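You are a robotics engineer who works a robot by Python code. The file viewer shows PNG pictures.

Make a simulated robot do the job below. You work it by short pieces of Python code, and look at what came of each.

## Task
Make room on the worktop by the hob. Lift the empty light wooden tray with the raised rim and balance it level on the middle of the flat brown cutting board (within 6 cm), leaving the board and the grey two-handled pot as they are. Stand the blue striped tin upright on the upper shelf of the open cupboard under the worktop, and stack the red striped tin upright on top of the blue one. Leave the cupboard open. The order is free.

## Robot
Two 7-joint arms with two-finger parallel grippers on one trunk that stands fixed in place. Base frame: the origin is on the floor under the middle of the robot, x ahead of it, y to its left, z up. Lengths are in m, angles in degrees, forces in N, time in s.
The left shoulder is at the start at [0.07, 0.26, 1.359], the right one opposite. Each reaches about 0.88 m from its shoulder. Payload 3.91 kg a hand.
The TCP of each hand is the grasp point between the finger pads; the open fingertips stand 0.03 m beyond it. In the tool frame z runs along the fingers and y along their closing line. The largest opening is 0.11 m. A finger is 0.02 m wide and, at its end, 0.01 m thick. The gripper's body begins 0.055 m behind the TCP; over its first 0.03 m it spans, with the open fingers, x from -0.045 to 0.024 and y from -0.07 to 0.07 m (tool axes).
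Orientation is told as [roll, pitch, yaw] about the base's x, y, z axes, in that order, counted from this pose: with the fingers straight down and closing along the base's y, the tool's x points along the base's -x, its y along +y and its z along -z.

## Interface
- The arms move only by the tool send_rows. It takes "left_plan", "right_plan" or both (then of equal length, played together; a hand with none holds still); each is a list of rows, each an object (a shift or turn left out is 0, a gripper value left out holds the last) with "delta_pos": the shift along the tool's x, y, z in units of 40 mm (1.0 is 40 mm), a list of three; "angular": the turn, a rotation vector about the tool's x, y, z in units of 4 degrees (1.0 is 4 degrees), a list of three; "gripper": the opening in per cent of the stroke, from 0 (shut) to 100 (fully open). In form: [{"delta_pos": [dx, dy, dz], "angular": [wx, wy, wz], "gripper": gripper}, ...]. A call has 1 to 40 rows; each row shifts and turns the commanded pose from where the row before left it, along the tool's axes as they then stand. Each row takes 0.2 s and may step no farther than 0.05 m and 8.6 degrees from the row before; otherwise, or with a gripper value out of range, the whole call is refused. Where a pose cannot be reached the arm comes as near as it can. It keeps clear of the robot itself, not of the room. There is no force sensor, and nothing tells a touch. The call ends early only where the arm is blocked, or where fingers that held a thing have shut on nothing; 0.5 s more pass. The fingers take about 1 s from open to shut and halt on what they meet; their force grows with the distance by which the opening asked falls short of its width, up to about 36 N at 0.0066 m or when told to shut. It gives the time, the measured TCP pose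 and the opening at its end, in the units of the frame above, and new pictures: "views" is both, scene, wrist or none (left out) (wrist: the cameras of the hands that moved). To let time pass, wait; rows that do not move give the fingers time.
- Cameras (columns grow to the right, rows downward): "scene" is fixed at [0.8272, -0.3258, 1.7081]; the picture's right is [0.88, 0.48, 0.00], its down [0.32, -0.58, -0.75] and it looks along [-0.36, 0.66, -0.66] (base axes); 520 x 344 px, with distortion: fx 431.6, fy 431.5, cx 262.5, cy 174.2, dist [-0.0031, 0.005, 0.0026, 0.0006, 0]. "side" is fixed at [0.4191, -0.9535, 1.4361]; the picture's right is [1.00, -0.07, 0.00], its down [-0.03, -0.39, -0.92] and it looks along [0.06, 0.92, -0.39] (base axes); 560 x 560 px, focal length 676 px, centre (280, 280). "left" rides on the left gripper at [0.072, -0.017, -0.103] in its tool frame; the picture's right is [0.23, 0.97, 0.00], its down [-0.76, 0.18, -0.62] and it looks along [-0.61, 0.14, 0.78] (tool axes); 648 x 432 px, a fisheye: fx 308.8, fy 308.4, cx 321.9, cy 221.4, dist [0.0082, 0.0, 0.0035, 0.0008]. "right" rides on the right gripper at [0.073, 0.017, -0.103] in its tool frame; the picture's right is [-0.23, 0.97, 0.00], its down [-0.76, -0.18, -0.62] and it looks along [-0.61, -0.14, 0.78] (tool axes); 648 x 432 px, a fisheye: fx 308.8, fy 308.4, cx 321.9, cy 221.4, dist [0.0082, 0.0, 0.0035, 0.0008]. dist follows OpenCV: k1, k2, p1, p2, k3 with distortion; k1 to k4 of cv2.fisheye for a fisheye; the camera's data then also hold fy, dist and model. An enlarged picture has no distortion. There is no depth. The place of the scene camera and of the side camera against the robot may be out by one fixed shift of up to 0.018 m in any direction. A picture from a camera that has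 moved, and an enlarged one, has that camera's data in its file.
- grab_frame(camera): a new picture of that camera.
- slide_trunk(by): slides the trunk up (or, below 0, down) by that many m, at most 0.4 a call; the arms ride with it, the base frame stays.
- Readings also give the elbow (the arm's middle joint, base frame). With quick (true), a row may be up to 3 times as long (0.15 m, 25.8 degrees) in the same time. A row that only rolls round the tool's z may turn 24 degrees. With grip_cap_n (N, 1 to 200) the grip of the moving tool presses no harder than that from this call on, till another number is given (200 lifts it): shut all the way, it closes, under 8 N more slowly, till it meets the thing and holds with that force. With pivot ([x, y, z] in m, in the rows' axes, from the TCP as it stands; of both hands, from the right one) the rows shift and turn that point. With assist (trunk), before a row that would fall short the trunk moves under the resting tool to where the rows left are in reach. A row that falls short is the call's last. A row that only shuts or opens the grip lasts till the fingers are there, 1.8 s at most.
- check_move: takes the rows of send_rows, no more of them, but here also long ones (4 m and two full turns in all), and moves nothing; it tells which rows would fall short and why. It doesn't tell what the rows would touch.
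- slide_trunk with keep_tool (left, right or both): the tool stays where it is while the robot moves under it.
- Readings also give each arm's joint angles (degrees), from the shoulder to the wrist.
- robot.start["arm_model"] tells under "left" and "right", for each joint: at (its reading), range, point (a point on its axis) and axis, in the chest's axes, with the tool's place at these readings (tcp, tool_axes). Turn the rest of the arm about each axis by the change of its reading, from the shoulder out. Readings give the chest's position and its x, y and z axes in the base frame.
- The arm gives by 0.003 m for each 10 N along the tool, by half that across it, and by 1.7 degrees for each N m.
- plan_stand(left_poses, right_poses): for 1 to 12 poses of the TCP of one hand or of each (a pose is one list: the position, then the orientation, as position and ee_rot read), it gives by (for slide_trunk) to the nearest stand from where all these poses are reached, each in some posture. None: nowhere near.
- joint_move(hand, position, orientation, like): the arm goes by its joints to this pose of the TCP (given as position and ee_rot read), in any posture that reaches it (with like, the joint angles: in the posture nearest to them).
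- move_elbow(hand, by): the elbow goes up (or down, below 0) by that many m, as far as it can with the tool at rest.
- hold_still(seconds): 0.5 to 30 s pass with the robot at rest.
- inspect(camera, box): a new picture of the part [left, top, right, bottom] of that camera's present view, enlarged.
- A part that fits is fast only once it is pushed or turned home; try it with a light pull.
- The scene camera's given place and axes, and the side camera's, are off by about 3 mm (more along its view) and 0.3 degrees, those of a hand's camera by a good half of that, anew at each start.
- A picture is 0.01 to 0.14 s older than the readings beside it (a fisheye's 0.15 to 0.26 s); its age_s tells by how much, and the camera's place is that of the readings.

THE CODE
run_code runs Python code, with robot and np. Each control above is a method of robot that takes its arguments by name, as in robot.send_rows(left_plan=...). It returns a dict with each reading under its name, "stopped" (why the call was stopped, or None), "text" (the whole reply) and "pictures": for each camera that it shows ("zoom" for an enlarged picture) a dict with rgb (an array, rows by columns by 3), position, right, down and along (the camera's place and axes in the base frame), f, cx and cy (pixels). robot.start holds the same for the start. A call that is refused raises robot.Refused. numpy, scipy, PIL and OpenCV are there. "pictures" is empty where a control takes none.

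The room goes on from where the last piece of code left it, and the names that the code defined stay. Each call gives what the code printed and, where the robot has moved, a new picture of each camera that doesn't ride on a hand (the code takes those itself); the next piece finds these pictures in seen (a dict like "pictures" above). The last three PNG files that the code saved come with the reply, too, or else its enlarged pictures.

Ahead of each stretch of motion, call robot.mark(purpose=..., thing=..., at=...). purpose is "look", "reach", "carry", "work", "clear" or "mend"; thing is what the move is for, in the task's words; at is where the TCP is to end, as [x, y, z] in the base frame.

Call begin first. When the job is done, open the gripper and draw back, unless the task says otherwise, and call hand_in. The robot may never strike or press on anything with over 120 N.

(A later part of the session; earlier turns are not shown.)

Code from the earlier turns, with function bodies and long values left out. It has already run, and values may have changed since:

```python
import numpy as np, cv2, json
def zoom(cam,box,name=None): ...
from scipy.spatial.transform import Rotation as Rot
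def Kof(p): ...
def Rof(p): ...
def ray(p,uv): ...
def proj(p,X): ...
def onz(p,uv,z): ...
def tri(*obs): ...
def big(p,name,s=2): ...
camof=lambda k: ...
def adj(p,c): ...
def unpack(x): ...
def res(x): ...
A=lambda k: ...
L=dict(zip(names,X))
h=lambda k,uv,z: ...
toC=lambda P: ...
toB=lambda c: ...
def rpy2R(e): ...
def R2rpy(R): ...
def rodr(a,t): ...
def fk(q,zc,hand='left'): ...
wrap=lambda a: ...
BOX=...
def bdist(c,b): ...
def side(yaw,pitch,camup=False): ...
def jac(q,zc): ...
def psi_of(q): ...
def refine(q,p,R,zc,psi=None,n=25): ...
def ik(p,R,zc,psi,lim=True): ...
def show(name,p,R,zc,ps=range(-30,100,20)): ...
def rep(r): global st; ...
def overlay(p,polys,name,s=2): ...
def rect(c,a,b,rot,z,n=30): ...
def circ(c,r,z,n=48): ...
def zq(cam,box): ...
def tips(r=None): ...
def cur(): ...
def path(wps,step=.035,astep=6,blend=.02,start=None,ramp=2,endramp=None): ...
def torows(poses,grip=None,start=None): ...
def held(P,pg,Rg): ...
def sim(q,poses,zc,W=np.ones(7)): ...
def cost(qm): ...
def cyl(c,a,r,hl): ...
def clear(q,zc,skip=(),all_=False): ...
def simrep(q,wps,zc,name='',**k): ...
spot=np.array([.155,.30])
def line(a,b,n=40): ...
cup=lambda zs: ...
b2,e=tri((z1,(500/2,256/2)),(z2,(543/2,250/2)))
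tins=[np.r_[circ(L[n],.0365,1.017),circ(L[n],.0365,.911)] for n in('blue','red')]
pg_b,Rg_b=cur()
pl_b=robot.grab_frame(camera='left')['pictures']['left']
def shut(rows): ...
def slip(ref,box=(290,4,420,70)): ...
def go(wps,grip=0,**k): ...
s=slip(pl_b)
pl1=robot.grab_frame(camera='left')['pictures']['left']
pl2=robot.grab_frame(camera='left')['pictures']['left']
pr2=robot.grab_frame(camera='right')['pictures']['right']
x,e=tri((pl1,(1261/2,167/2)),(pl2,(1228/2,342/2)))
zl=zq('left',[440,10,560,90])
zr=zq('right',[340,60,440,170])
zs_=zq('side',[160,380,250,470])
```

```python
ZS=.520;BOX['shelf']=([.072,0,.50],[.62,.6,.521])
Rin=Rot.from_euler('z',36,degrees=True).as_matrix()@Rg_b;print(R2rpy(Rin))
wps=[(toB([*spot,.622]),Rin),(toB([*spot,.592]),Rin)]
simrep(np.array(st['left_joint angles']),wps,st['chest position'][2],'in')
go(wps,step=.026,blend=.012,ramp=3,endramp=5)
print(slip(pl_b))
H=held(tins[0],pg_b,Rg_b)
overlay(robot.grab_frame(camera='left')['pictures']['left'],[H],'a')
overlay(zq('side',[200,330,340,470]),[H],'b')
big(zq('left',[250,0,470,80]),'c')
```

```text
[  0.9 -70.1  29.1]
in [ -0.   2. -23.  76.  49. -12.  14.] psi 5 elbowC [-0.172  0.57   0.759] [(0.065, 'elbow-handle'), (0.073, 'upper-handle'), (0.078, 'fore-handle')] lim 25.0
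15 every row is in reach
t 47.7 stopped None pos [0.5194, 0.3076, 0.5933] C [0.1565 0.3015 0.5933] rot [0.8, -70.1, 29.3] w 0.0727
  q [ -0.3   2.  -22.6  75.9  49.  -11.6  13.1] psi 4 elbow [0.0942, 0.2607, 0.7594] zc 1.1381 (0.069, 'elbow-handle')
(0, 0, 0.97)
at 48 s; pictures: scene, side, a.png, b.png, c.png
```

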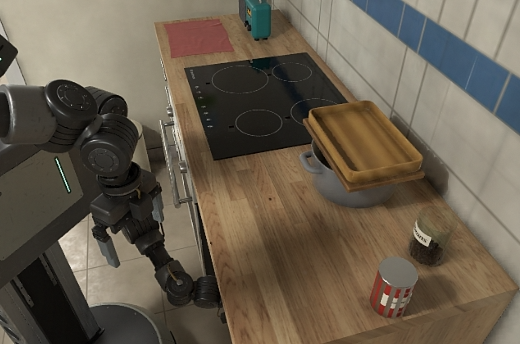

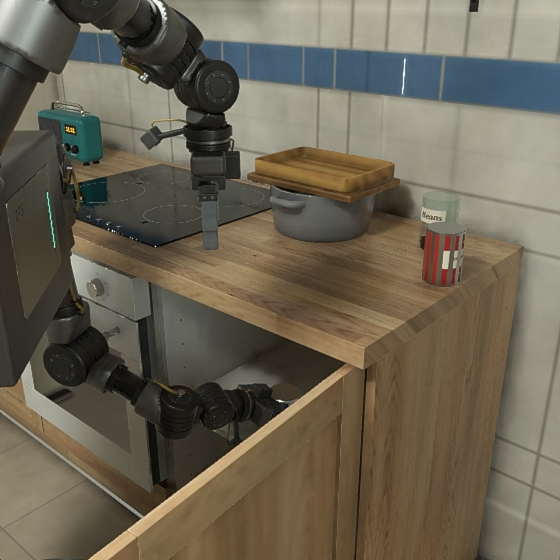

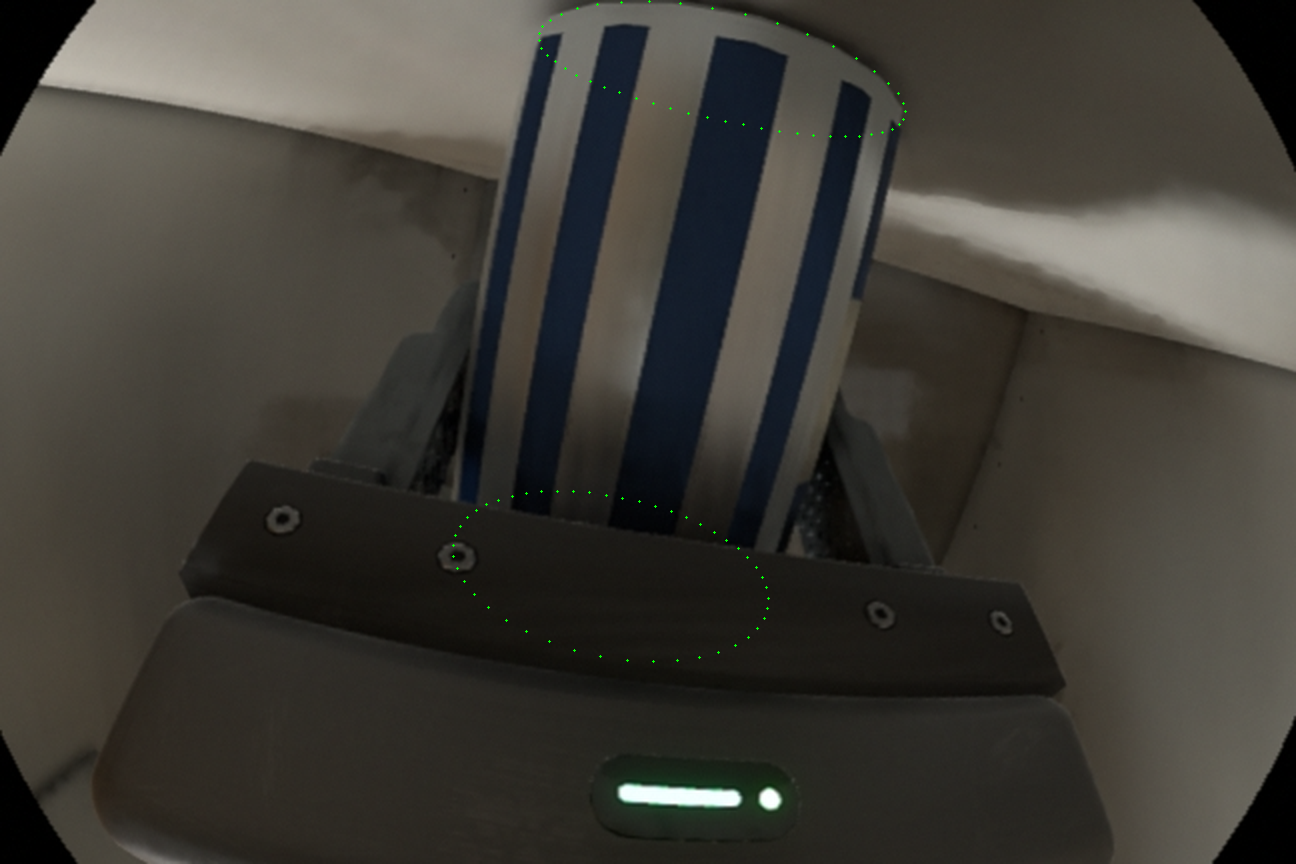

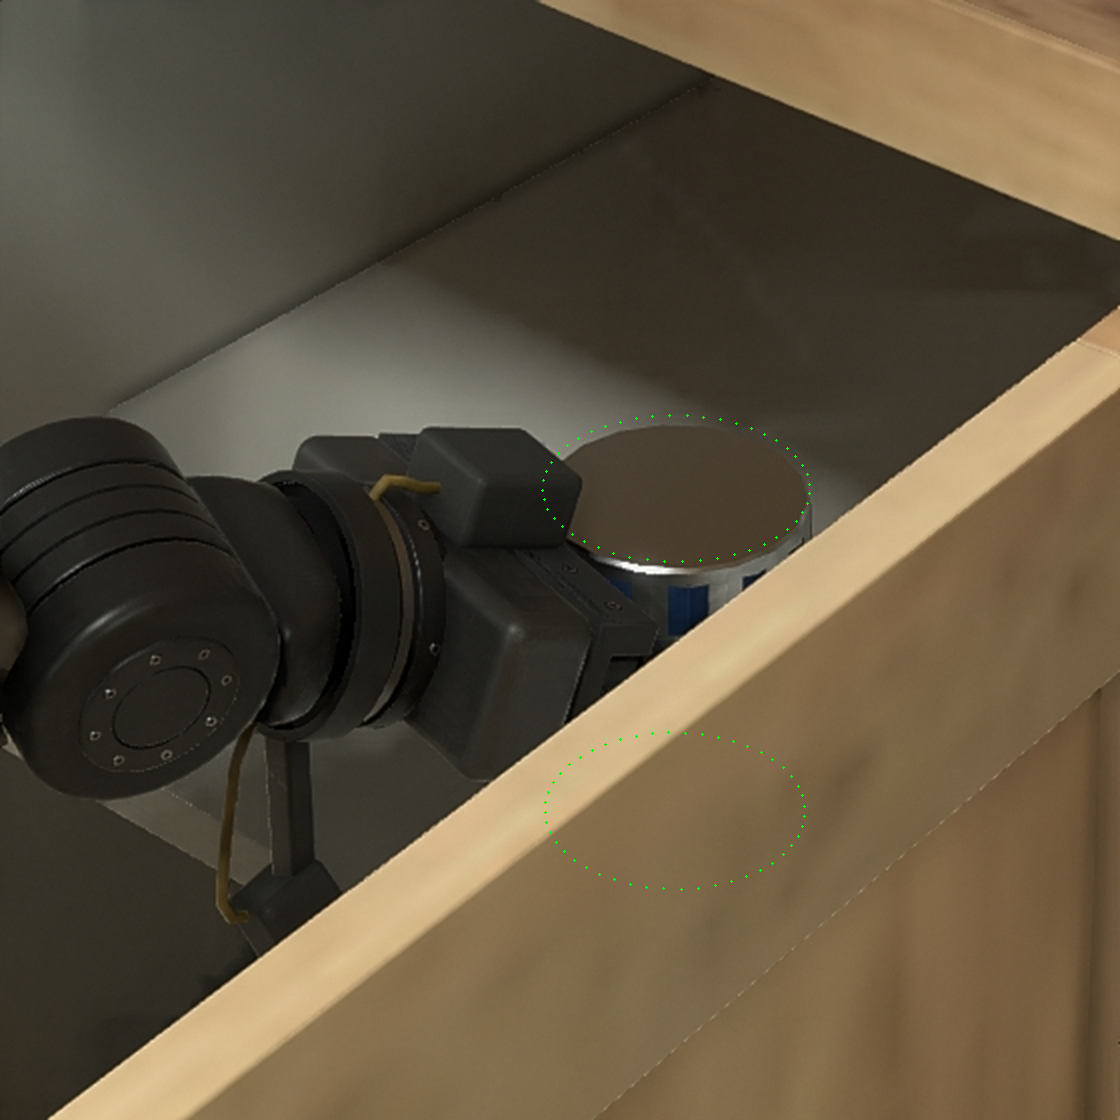

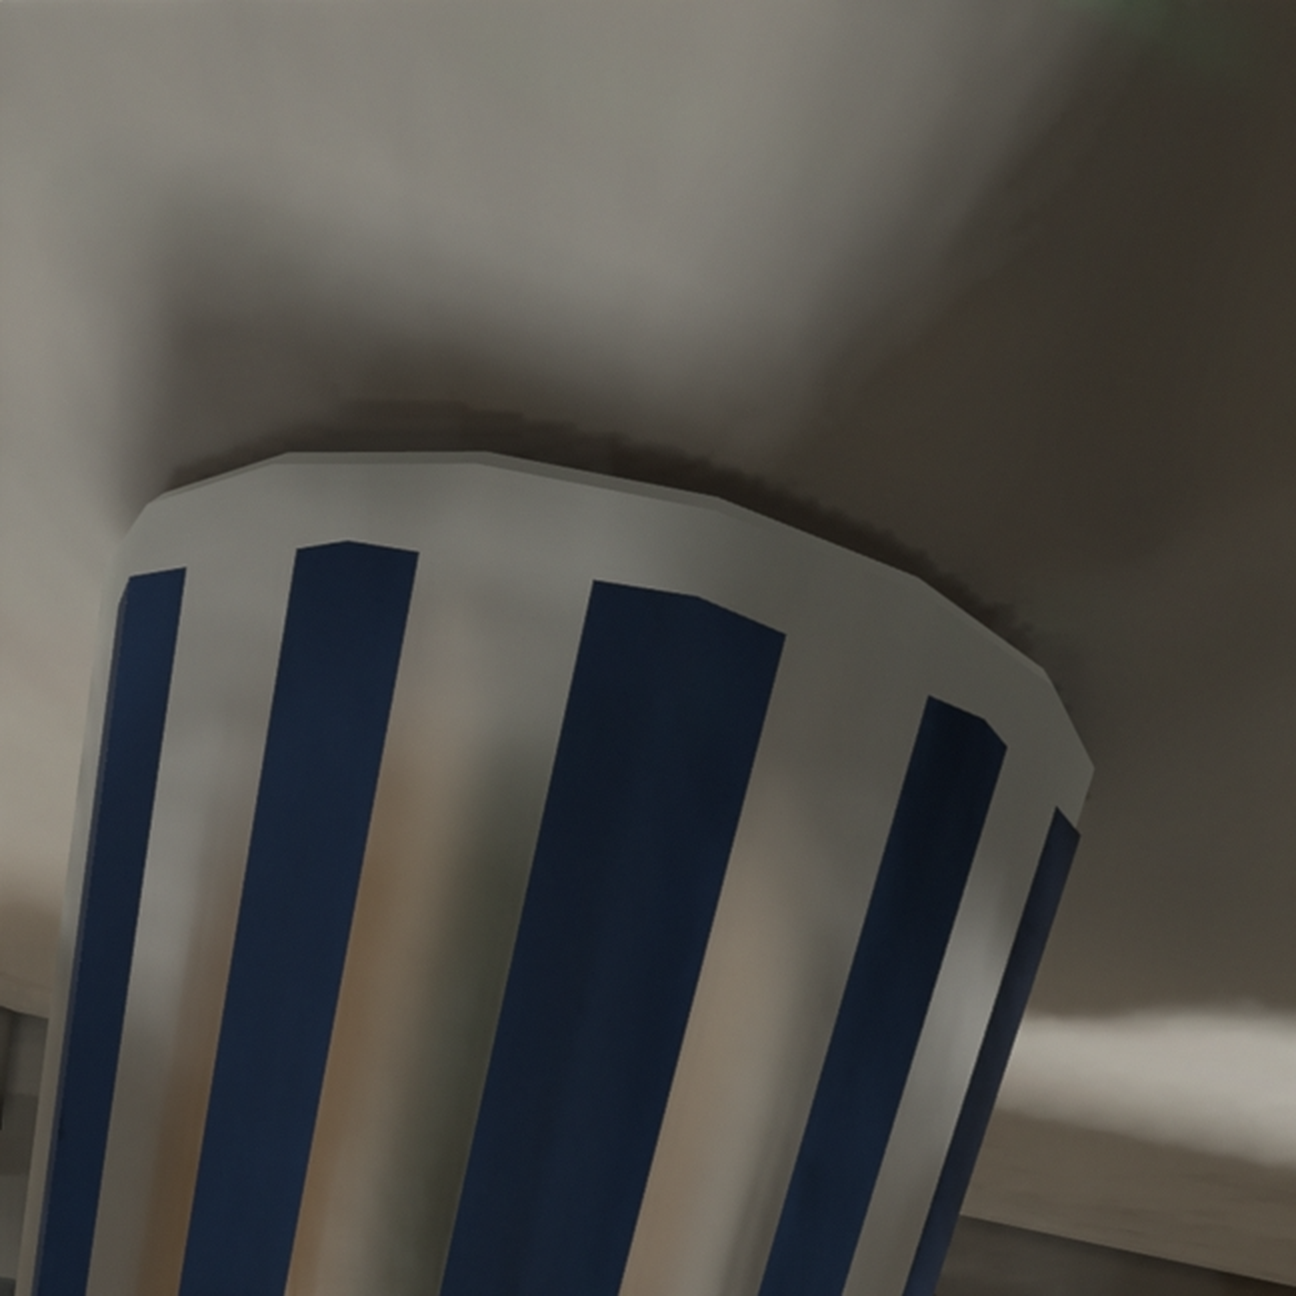

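```python
p,R=cur()
rep(robot.send_rows(left_plan=shut(torows([(p+[0,0,-.002],R)]))))
p_rel,R_rel=cur();blueS=held([np.r_[b2[:2],1.017]],pg_b,Rg_b)[0];print('blue top',blueS,toC(blueS))
robot.mark(purpose='clear',thing='blue striped tin',at=toB([-.09,.29,.81]).tolist())
rep(robot.send_rows(left_plan=[{'gripper':100}]));print(slip(pl_b))
assert st['left_gripper_width']>.105
pl3=robot.grab_frame(camera='left')['pictures']['left']
p,R=cur();d=R[:,2]*[1,1,0];d/=np.linalg.norm(d)
Rr=side(8,20)
wps=[(p-.10*d+[0,0,.015],R),(toB([-.09,.30,.70]),side(14,20)),(toB([-.09,.29,.81]),Rr)]
simrep(np.array(st['left_joint angles']),wps,st['chest position'][2],'out')
go(wps,grip=None,step=.034,blend=.025)
Hb=np.r_[circ(blueS,.0365,blueS[2]),circ(blueS,.0365,blueS[2]-.106)]
pl4=robot.grab_frame(camera='left')['pictures']['left'];overlay(pl4,[Hb],'a')
zb_s=zq('side',[240,350,330,440]);overlay(zb_s,[Hb],'b')
zb_r=zq('right',[420,10,520,110]);overlay(zb_r,[Hb],'c')
```

```text
t 48.4 stopped None pos [0.5198, 0.3073, 0.5932] C [0.1565 0.301  0.5932] rot [0.7, -70.1, 29.6] w 0.0727
  q [ -0.2   1.9 -22.5  75.5  49.  -11.5  13.2] psi 4 elbow [0.097, 0.2603, 0.763] zc 1.1388 (0.069, 'elbow-handle')
blue top [0.5197 0.3078 0.6273] [0.1569 0.3015 0.6273]
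t 49.4 stopped None pos [0.519, 0.306, 0.5889] C [0.1551 0.3007 0.5889] rot [0.7, -70.1, 29.6] w 0.1098
  q [ -0.2   1.8 -22.5  75.1  49.  -11.2  13.4] psi 4 elbow [0.0972, 0.2588, 0.7626] zc 1.1387 (0.07, 'elbow-handle')
(-1, 8, 0.96)
out [-26.  -6. -49. 135.  60. -19. -41.] psi -41 elbowC [-0.341  0.643  0.793] [(0.076, 'elbow-handle'), (0.082, 'upper-handle'), (0.087, 'fore-handle')] lim 9.0
14 every row is in reach
t 52.6 stopped None pos [0.3527, 0.1246, 0.8113] C [-0.0908  0.2909  0.8113] rot [0.7, -69.7, 6.9] w 0.1098
  q [-25.4  -6.3 -49.2 136.   60.9 -19.4 -42.4] psi -40 elbow [-0.0705, 0.1943, 0.7933] zc 1.1383 (0.179, 'j6-worktop')
at 53 s; pictures: scene, side, a.png, b.png, c.png
```

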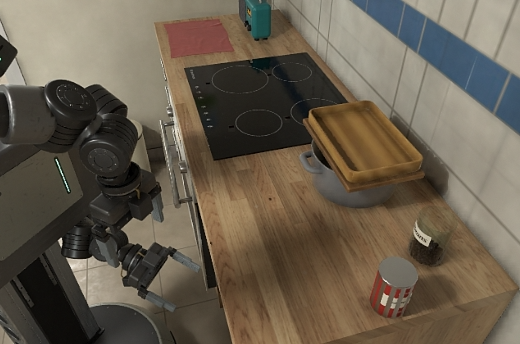

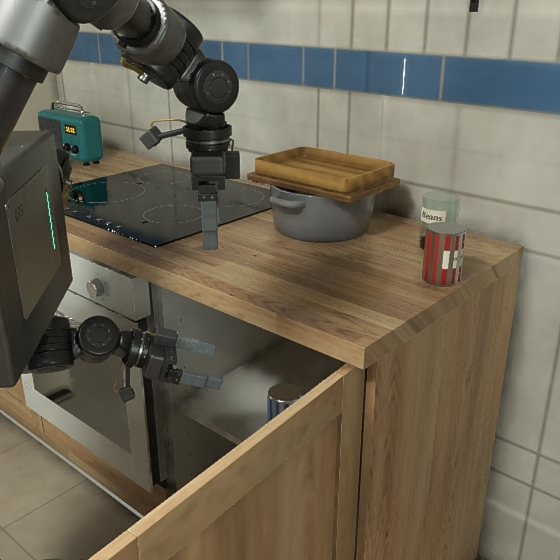

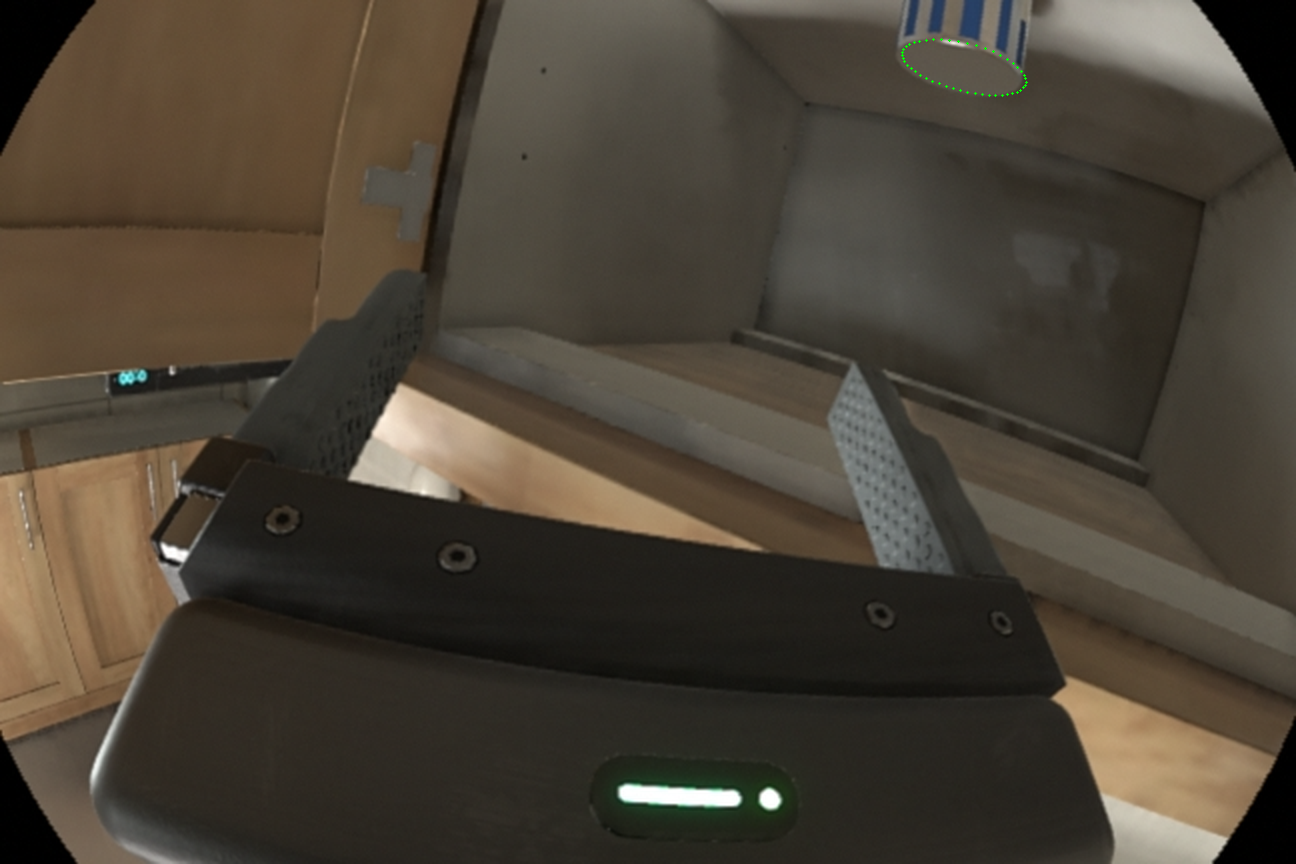

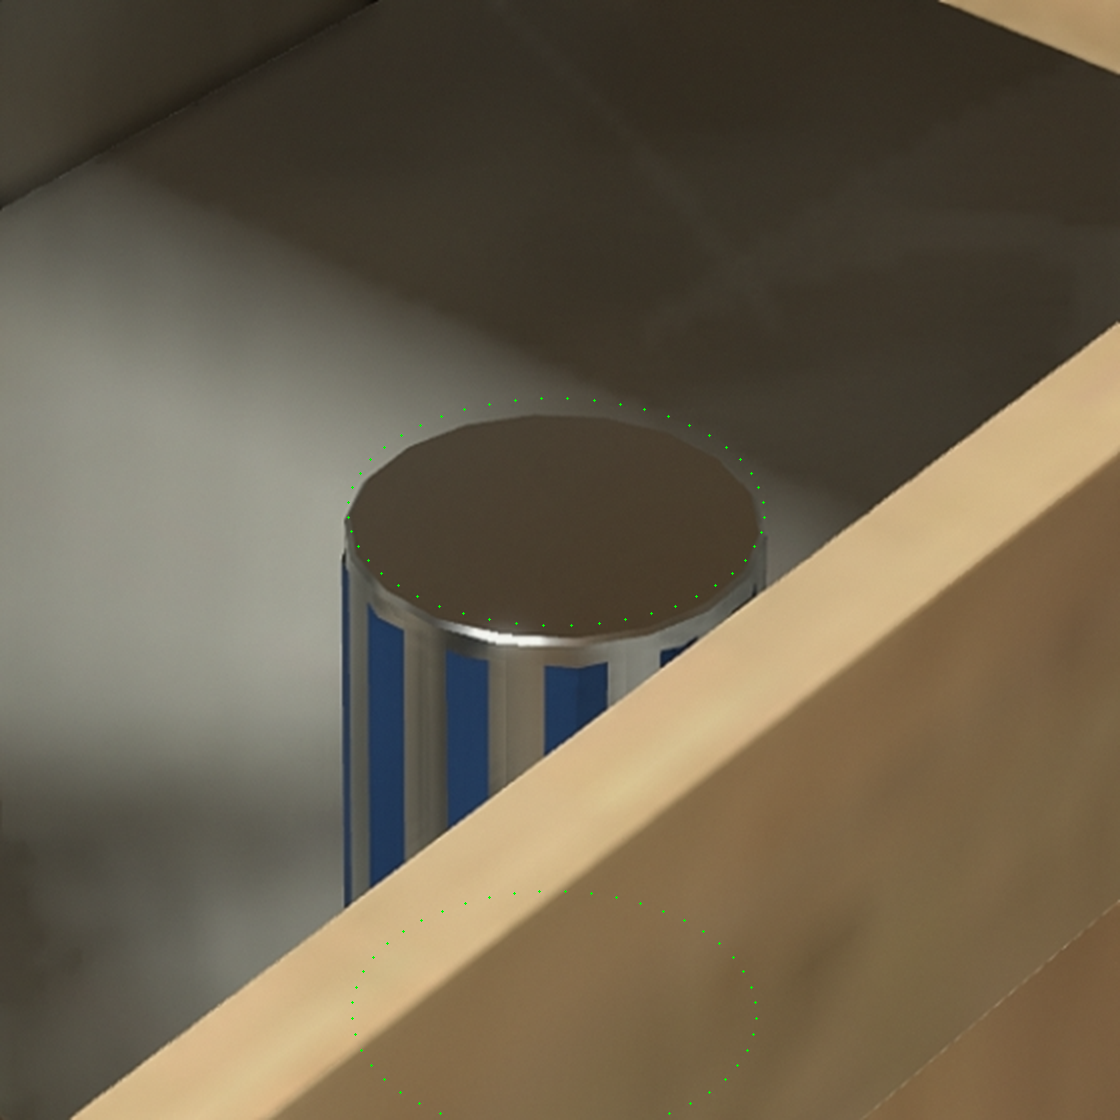

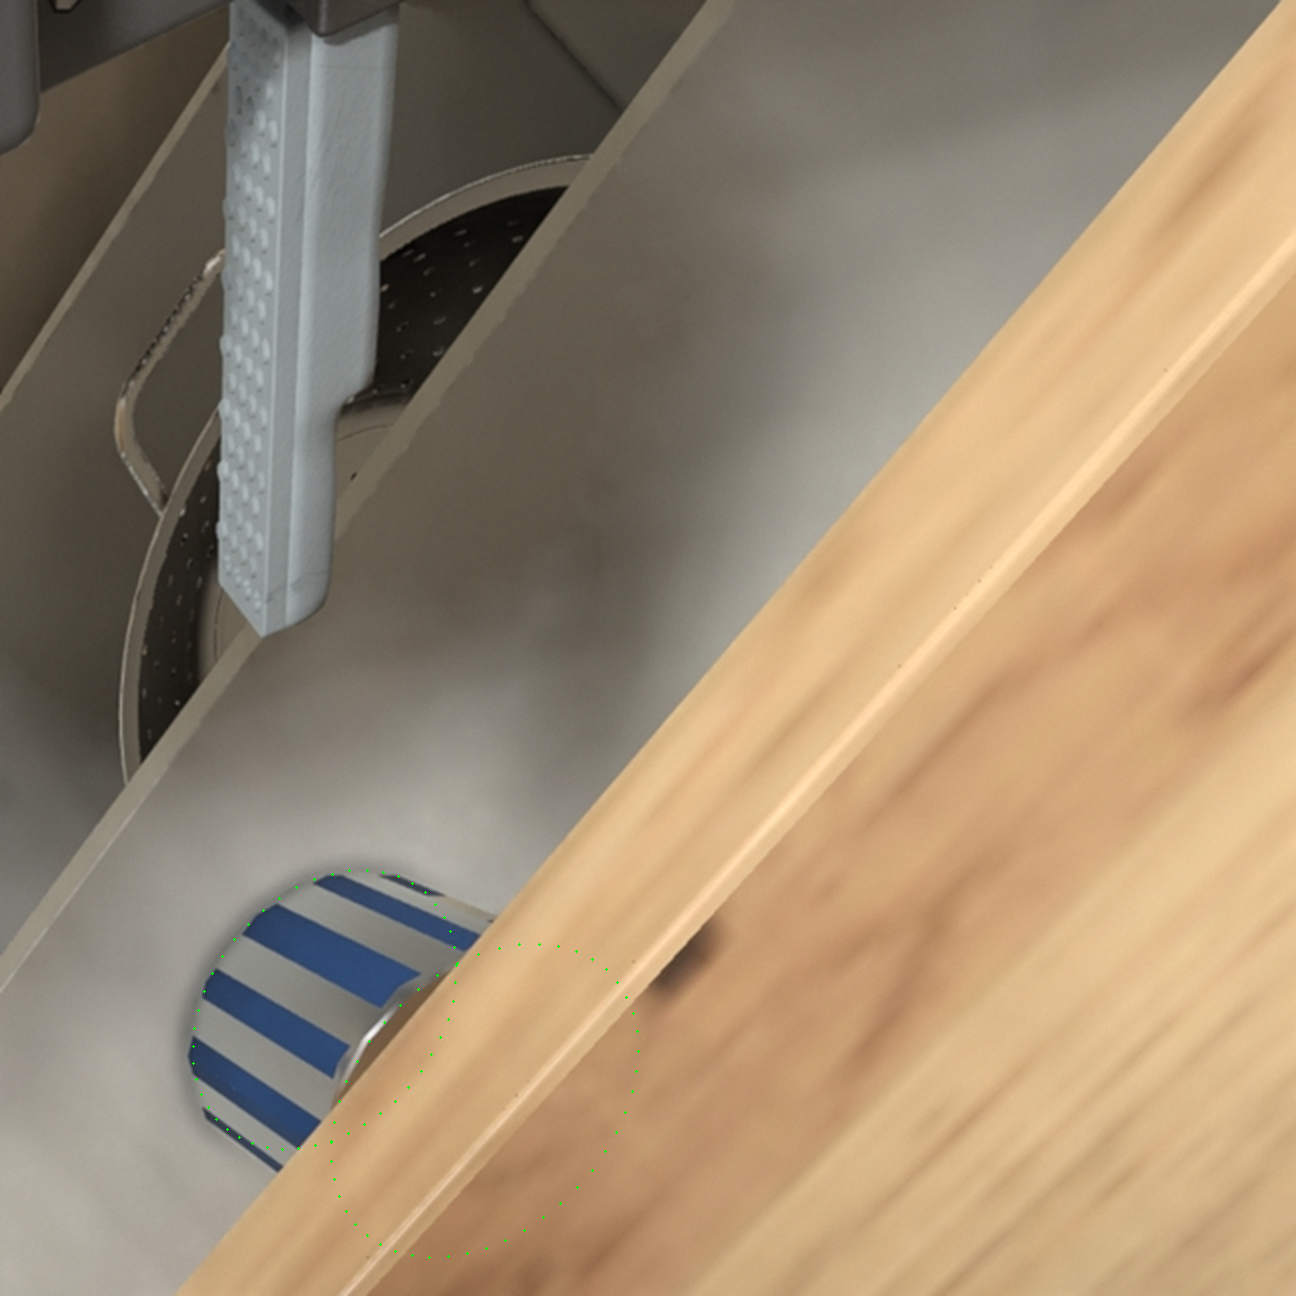

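```python
print('tip u max',toC(tips())[:,0].max())
gr=np.r_[L['red'][:2],.983]-.001*Rr[:,2];prer=gr-.12*Rr[:,2]
q=np.array(st['left_joint angles']);qg=simrep(q,[(prer,Rr),(gr,Rr)],1.358,'red');print(clear(qg,1.358,all_=True))
assert toC(tips())[:,0].max()<-.02
robot.mark(purpose='reach',thing='red striped tin',at=gr.tolist())
rep(robot.slide_trunk(by=0.22));assert st['stopped'] is None
go([(prer,Rr),(gr,Rr)],grip=None,step=.036,endramp=4)
print(cur()[0]-gr)
overlay(robot.grab_frame(camera='left')['pictures']['left'],tins[1:],'a')
overlay(zq('scene',[320,215,460,330]),tins[1:]+[tips()],'b')
```

```text
tip u max -0.026172164452121914
red [ 41.   2. -18.  47.  15. -21.  14.] psi 15 elbowC [-0.002  0.395  1.093] [(0.062, 'elbow-worktop'), (0.067, 'upper-worktop'), (0.071, 'fore-worktop')] lim 8.0
[(0.126, 'upper-worktop'), (0.129, 'elbow-worktop'), (0.086, 'fore-worktop'), (0.078, 'j5-worktop'), (0.084, 'j6-worktop'), (0.017, 'cam-worktop'), (0.068, 'body-worktop')]
t 55.9 stopped None pos [0.353, 0.1248, 1.0319] C [-0.0905  0.2908  1.0319] rot [0.8, -69.7, 6.9] w 0.1098
  q [-25.5  -6.2 -49.3 135.9  60.9 -19.2 -42.2] psi -41 elbow [-0.0716, 0.1965, 1.0138] zc 1.359 (0.236, 'j6-worktop')
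17 every row is in reach
t 59.7 stopped None pos [0.8202, 0.2502, 0.9834] C [0.3277 0.0476 0.9834] rot [0.2, -70.0, 7.9] w 0.1098
  q [ 40.9   1.2 -16.7  47.2  15.3 -20.5  12.9] psi 14 elbow [0.3412, 0.2572, 1.0929] zc 1.3593 (0.08, 'j5-worktop')
[-0.0016  0.0014  0.0001]
at 60 s; pictures: scene, side, a.png, b.png
```

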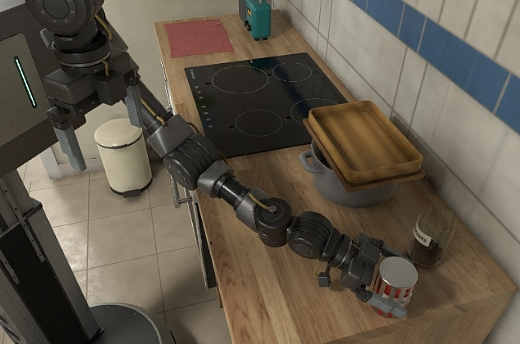

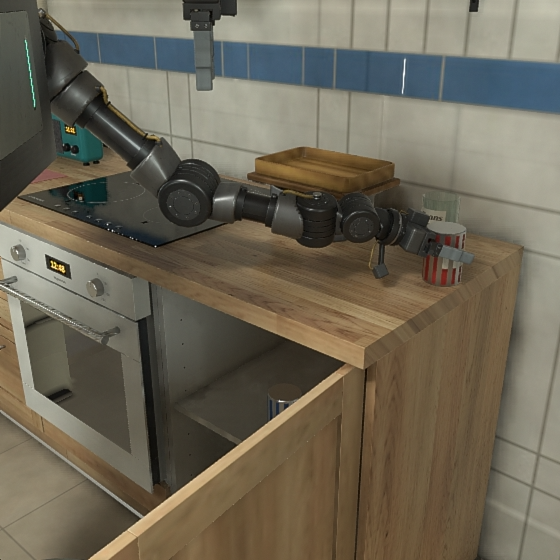

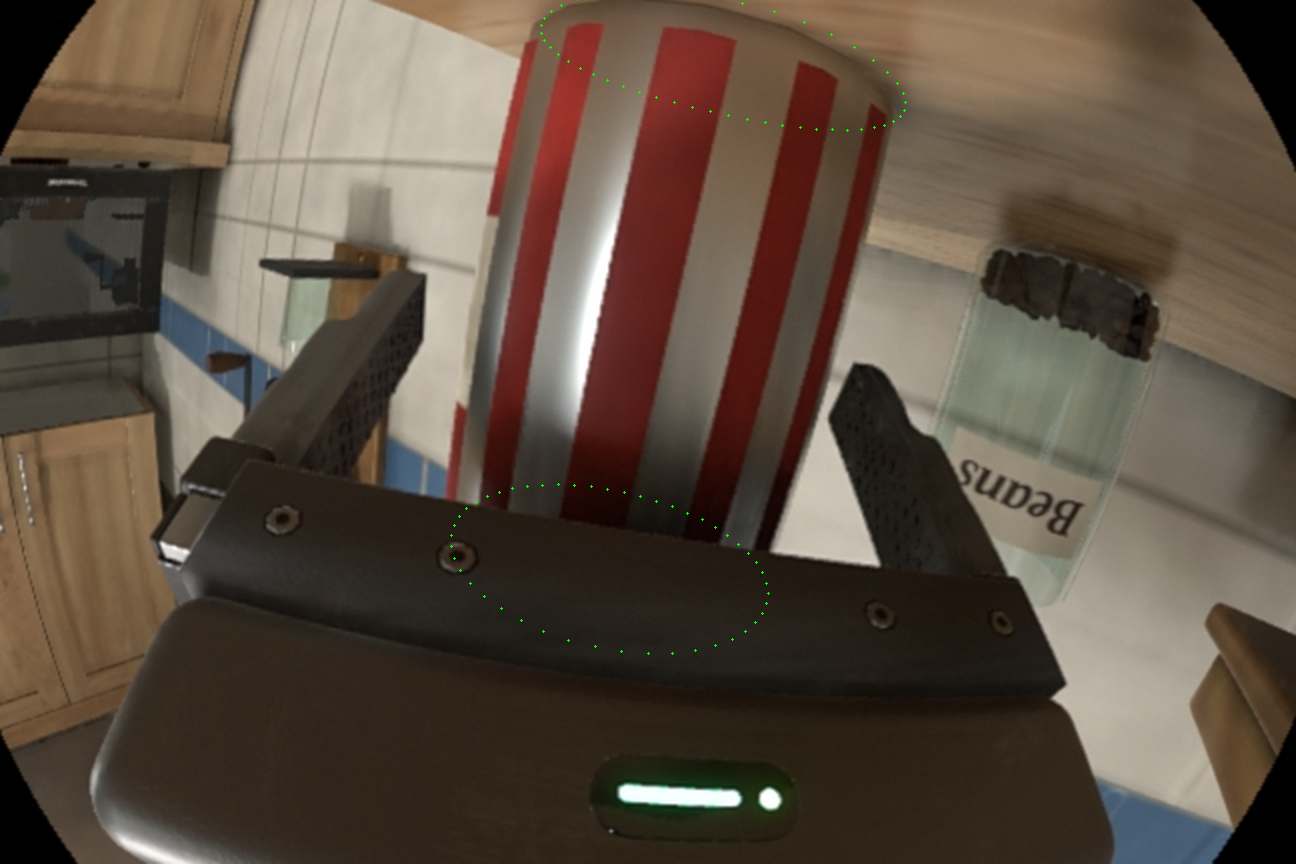

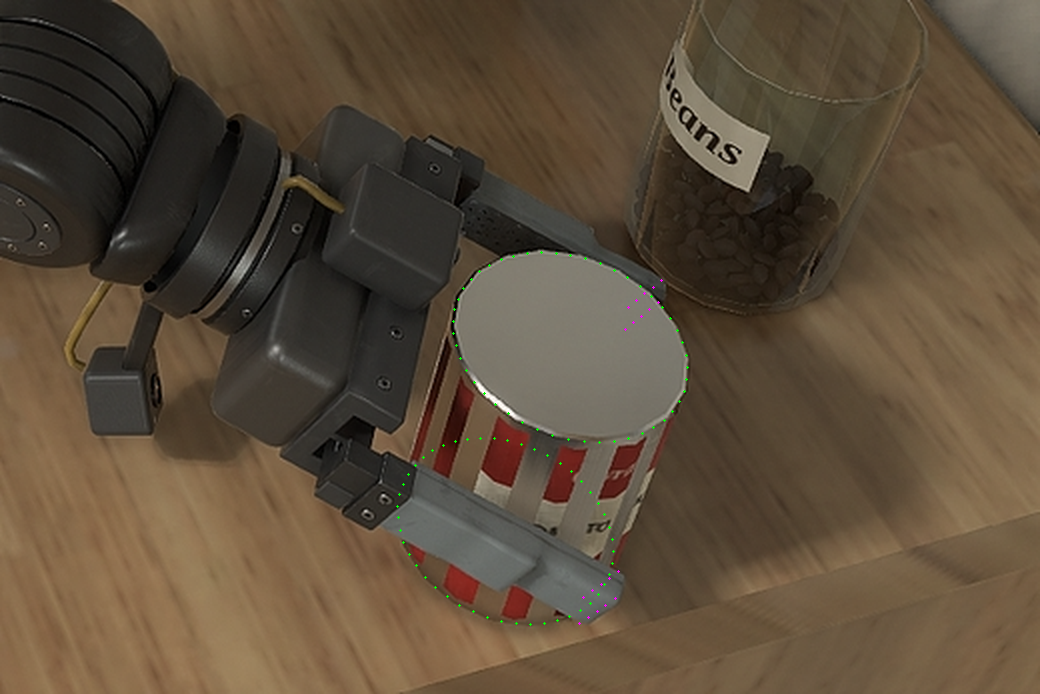

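```python
p,R=cur()
rows=torows([(np.r_[L['red'][:2],p[2]],R)])+[{'gripper':0}]*3
rep(robot.send_rows(left_plan=rows));assert st['stopped'] is None
pg_r,Rg_r=cur();pl_r=robot.grab_frame(camera='left')['pictures']['left']
robot.mark(purpose='carry',thing='red striped tin',at=(p_rel+[0,0,.106]).tolist())
if st['left_gripper_width']<.0733:
    go([(pg_r+[-.004,0,.022],Rg_r)],step=.009)
    print(slip(pl_r))
H=held(tins[1],pg_r,Rg_r)
overlay(robot.grab_frame(camera='left')['pictures']['left'],[H],'a')
overlay(zq('side',[360,180,500,320]),[H,tips()],'b')
```

```text
t 61.4 stopped None pos [0.8246, 0.2488, 0.9836] C [0.3298 0.0435 0.9836] rot [-0.4, -70.0, 8.4] w 0.0733
  q [ 41.6   0.9 -16.5  46.   15.2 -19.9  13.1] psi 14 elbow [0.3414, 0.2562, 1.0949] zc 1.3593 (0.081, 'j5-worktop')
at 61 s; pictures: scene, side, a.png, b.png
```

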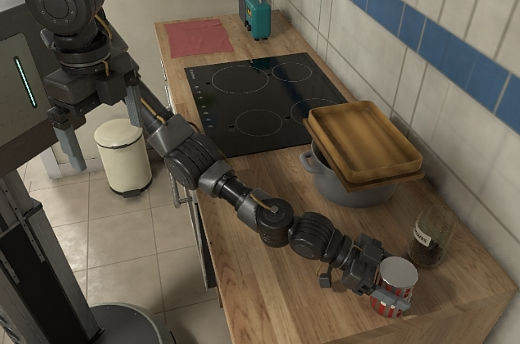

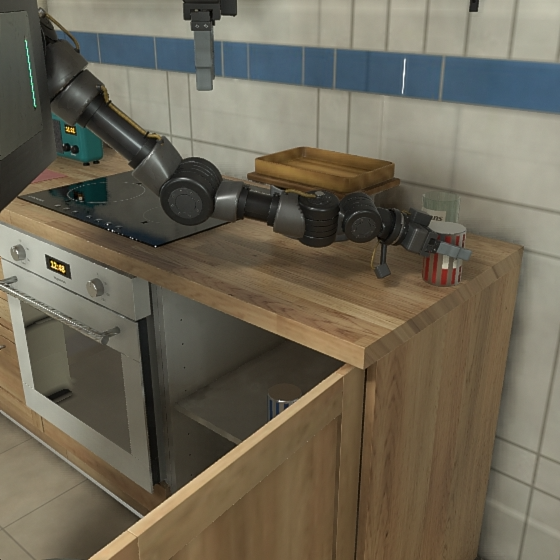

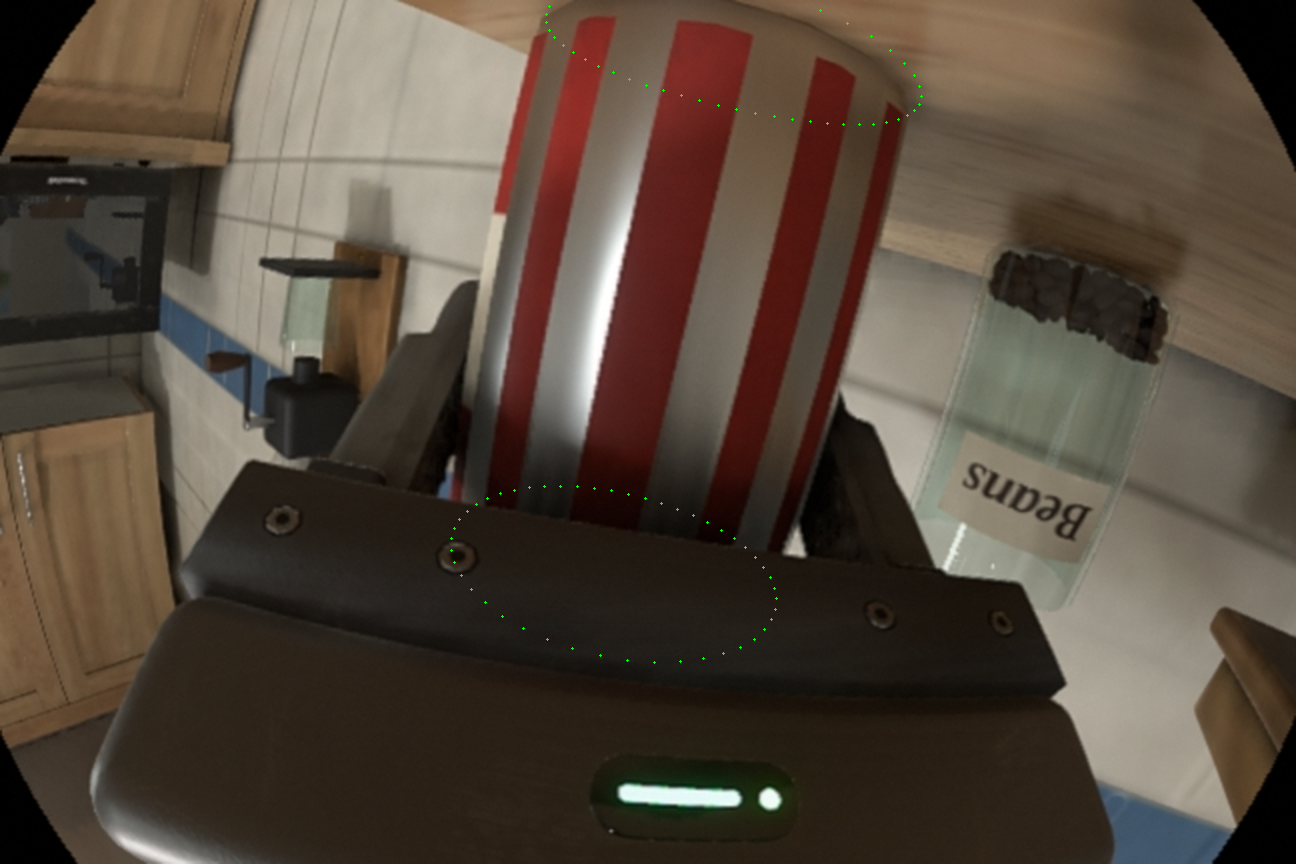

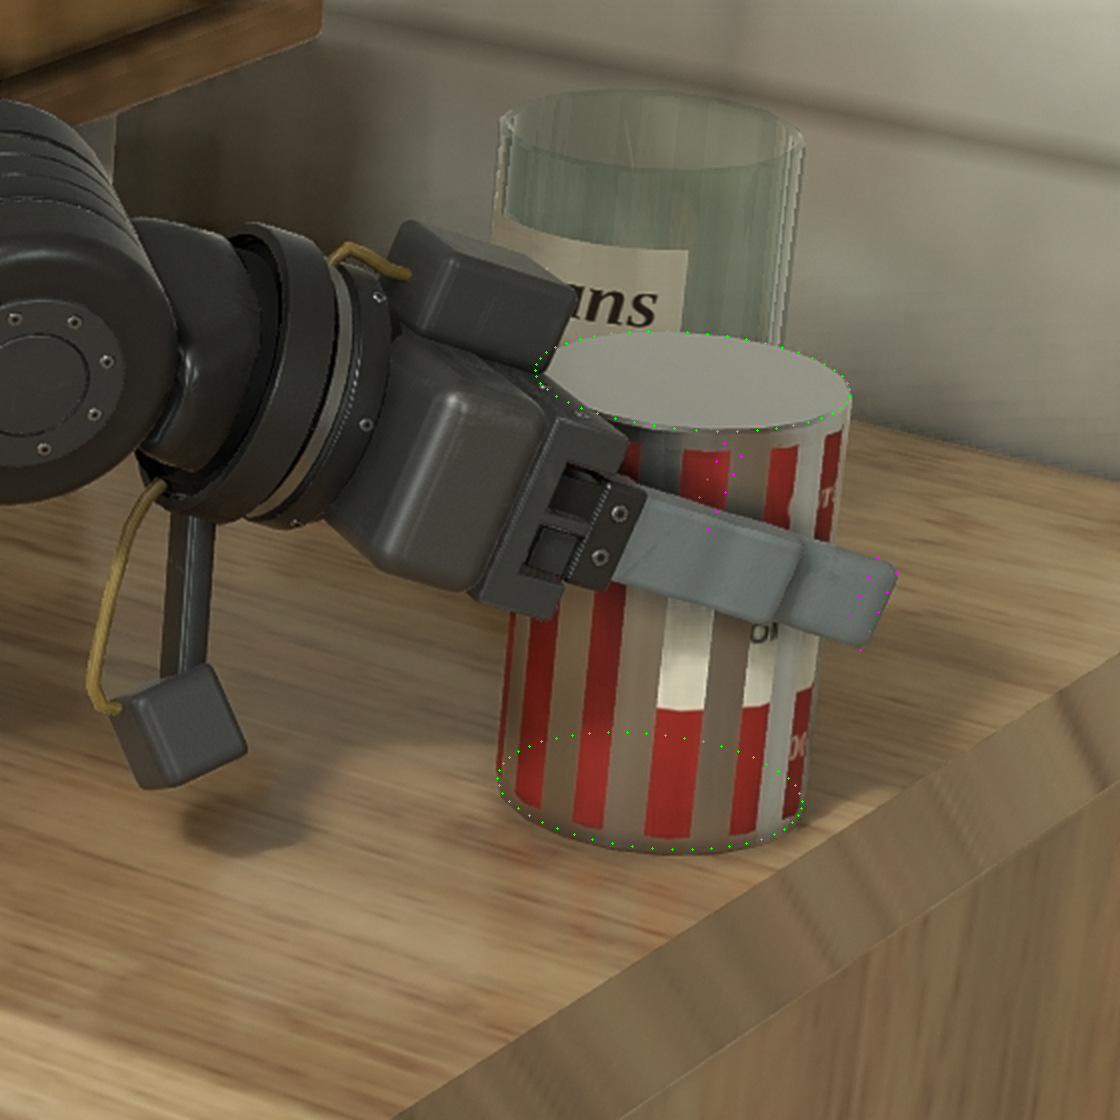

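```python
go([(pg_r+[-.003,0,.022],Rg_r)],step=.008)
print(slip(pl_r))
H=held(tins[1],pg_r,Rg_r)
overlay(robot.grab_frame(camera='left')['pictures']['left'],[H],'a')
overlay(zq('side',[360,180,500,320]),[H,tips()],'b')
```

```text
5 every row is in reach
t 62.9 stopped None pos [0.8223, 0.2486, 1.0065] C [0.328  0.045  1.0065] rot [-0.4, -69.9, 8.5] w 0.0733
  q [ 40.5   1.5 -16.5  52.5  15.4 -25.1  11.7] psi 14 elbow [0.3381, 0.2612, 1.0903] zc 1.3581 (0.096, 'j5-worktop')
(0, 0, 1.0)
at 63 s; pictures: scene, side, a.png, b.png
```

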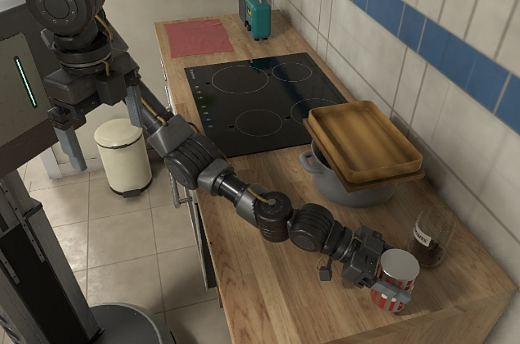

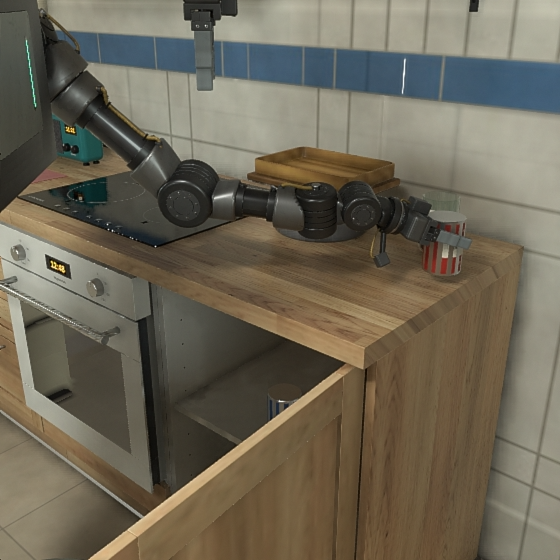

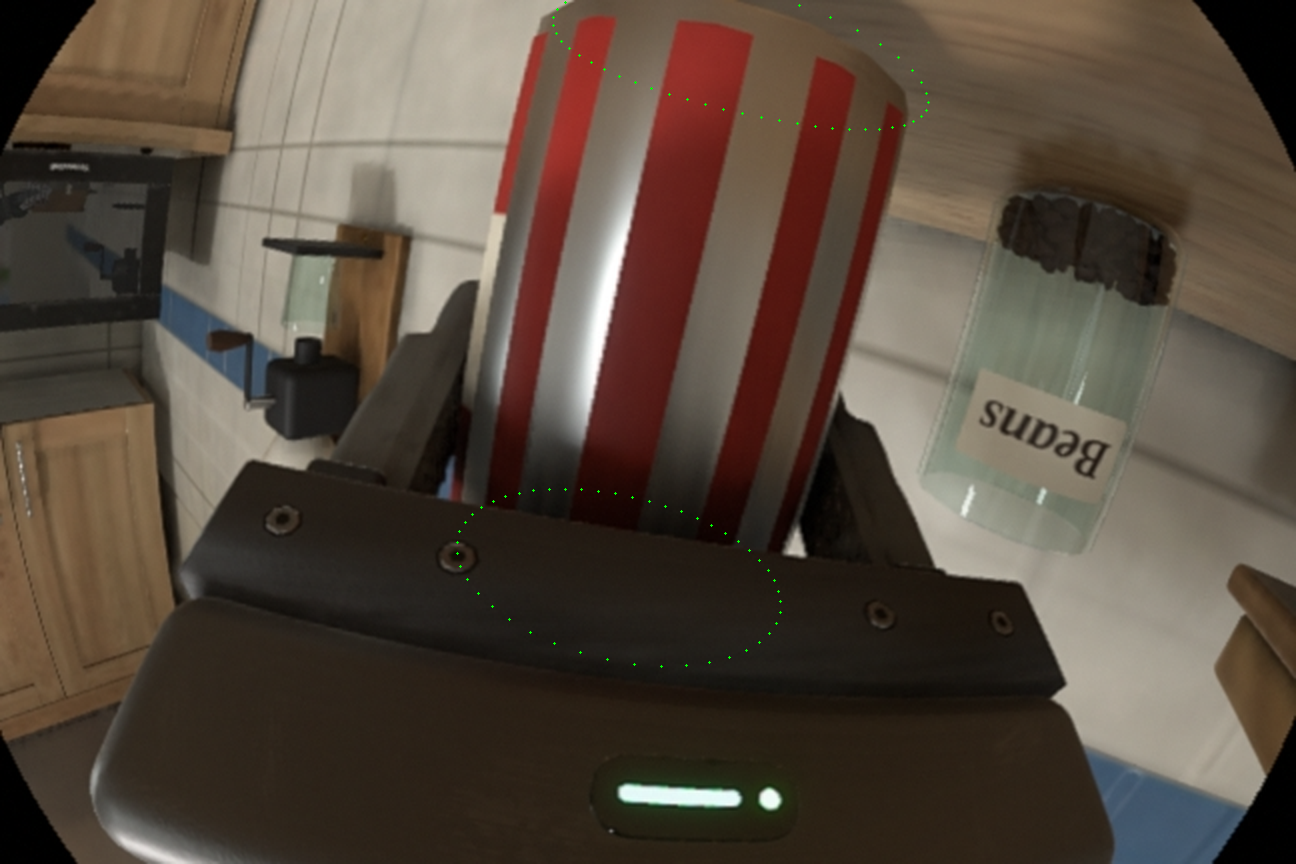

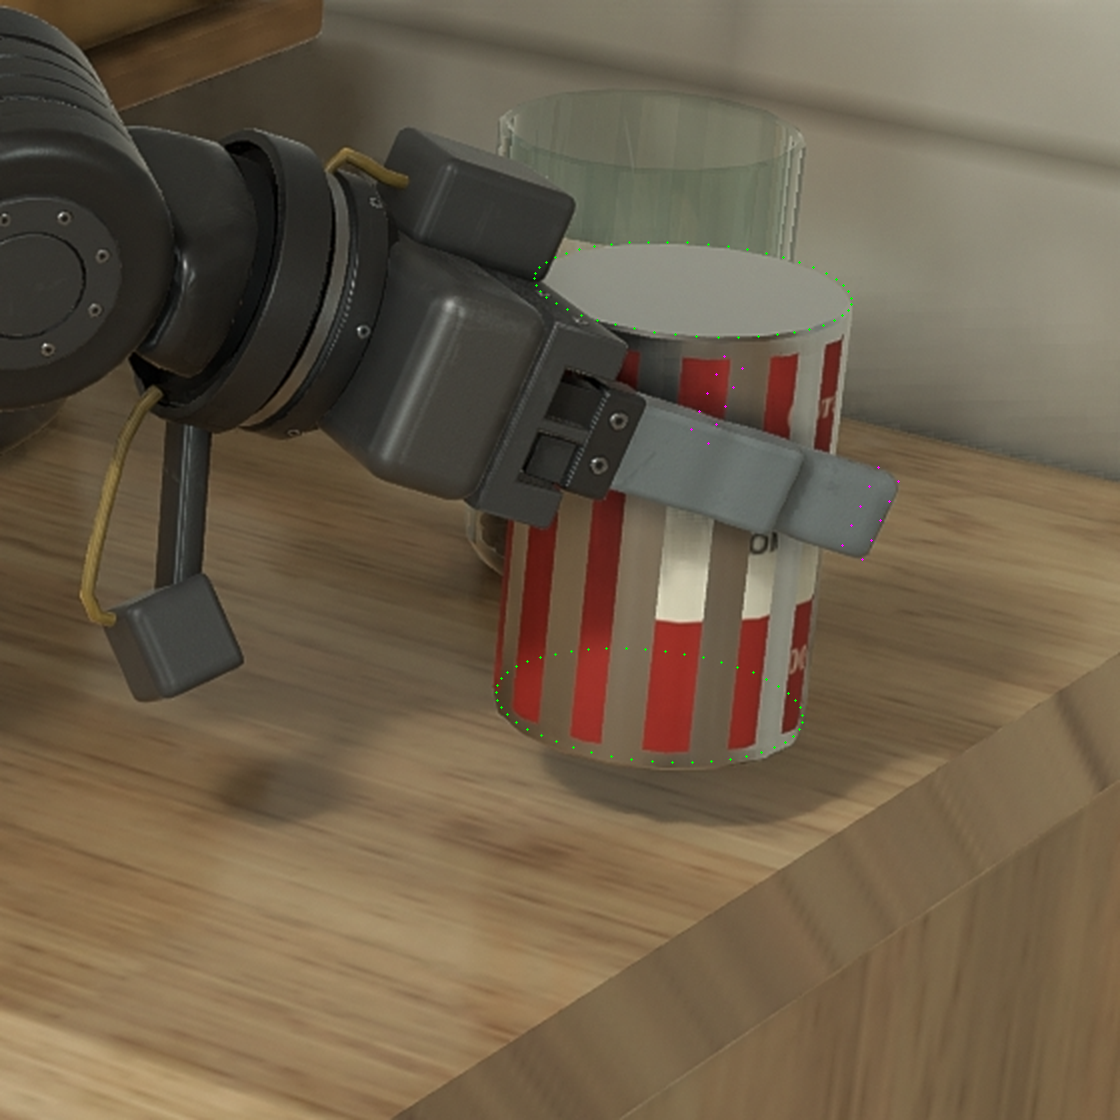

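```python
Rz=lambda a:Rot.from_euler('z',a,degrees=True).as_matrix()
Rst=Rz(21)@Rg_r
q=simrep(np.array(st['left_joint angles']),[(toB([-.09,.275,1.018]),Rg_r),(toB([-.09,.28,.92]),Rg_r)],1.358,'out')
simrep(q,[(np.r_[blueS[:2],.713],Rst)],1.158,'in')
go([(toB([-.09,.275,1.018]),Rg_r),(toB([-.09,.28,.92]),Rg_r)],step=.029,blend=.018,ramp=3)
s=slip(pl_r);print(s)
if abs(s[1])<=2:
    rep(robot.slide_trunk(by=-0.20));print(slip(pl_r))
H=held(tins[1],pg_r,Rg_r)
overlay(robot.grab_frame(camera='left')['pictures']['left'],[Hb,H,line([.037,.036,.852],[.037,.58,.852])],'a')
overlay(zq('side',[130,280,330,480]),[Hb,H],'b')
```

```text
out [-22.   1. -48. 113.  57. -11. -15.] psi -35 elbowC [-0.292  0.665  1.   ] [(0.066, 'elbow-worktop'), (0.073, 'upper-worktop'), (0.074, 'fore-worktop')] lim 14.0
in [ -2.   6. -26.  99.  56. -27.  -2.] psi 9 elbowC [-0.165  0.593  0.78 ] [(0.031, 'j6-worktop'), (0.049, 'elbow-handle'), (0.059, 'j5-worktop')] lim 24.0
23 every row is in reach
t 67.9 stopped None pos [0.3607, 0.1183, 0.9183] C [-0.0897  0.2808  0.9183] rot [-0.5, -70.2, 8.6] w 0.0733
  q [-22.    1.6 -48.  112.8  57.1 -10.9 -14.2] psi -35 elbow [-0.0522, 0.2459, 0.9991] zc 1.3582 (0.182, 'j6-worktop')
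(0, 0, 0.98)
t 71.0 stopped None pos [0.3609, 0.1175, 0.7186] C [-0.0901  0.28    0.7186] rot [-0.6, -70.2, 8.7] w 0.0733
  q [-21.6   1.9 -48.7 112.7  58.  -11.1 -14. ] psi -34 elbow [-0.0516, 0.2506, 0.7977] zc 1.1587 (0.17, 'elbow-handle')
(0, 0, 0.96)
at 71 s; pictures: scene, side, a.png, b.png
```

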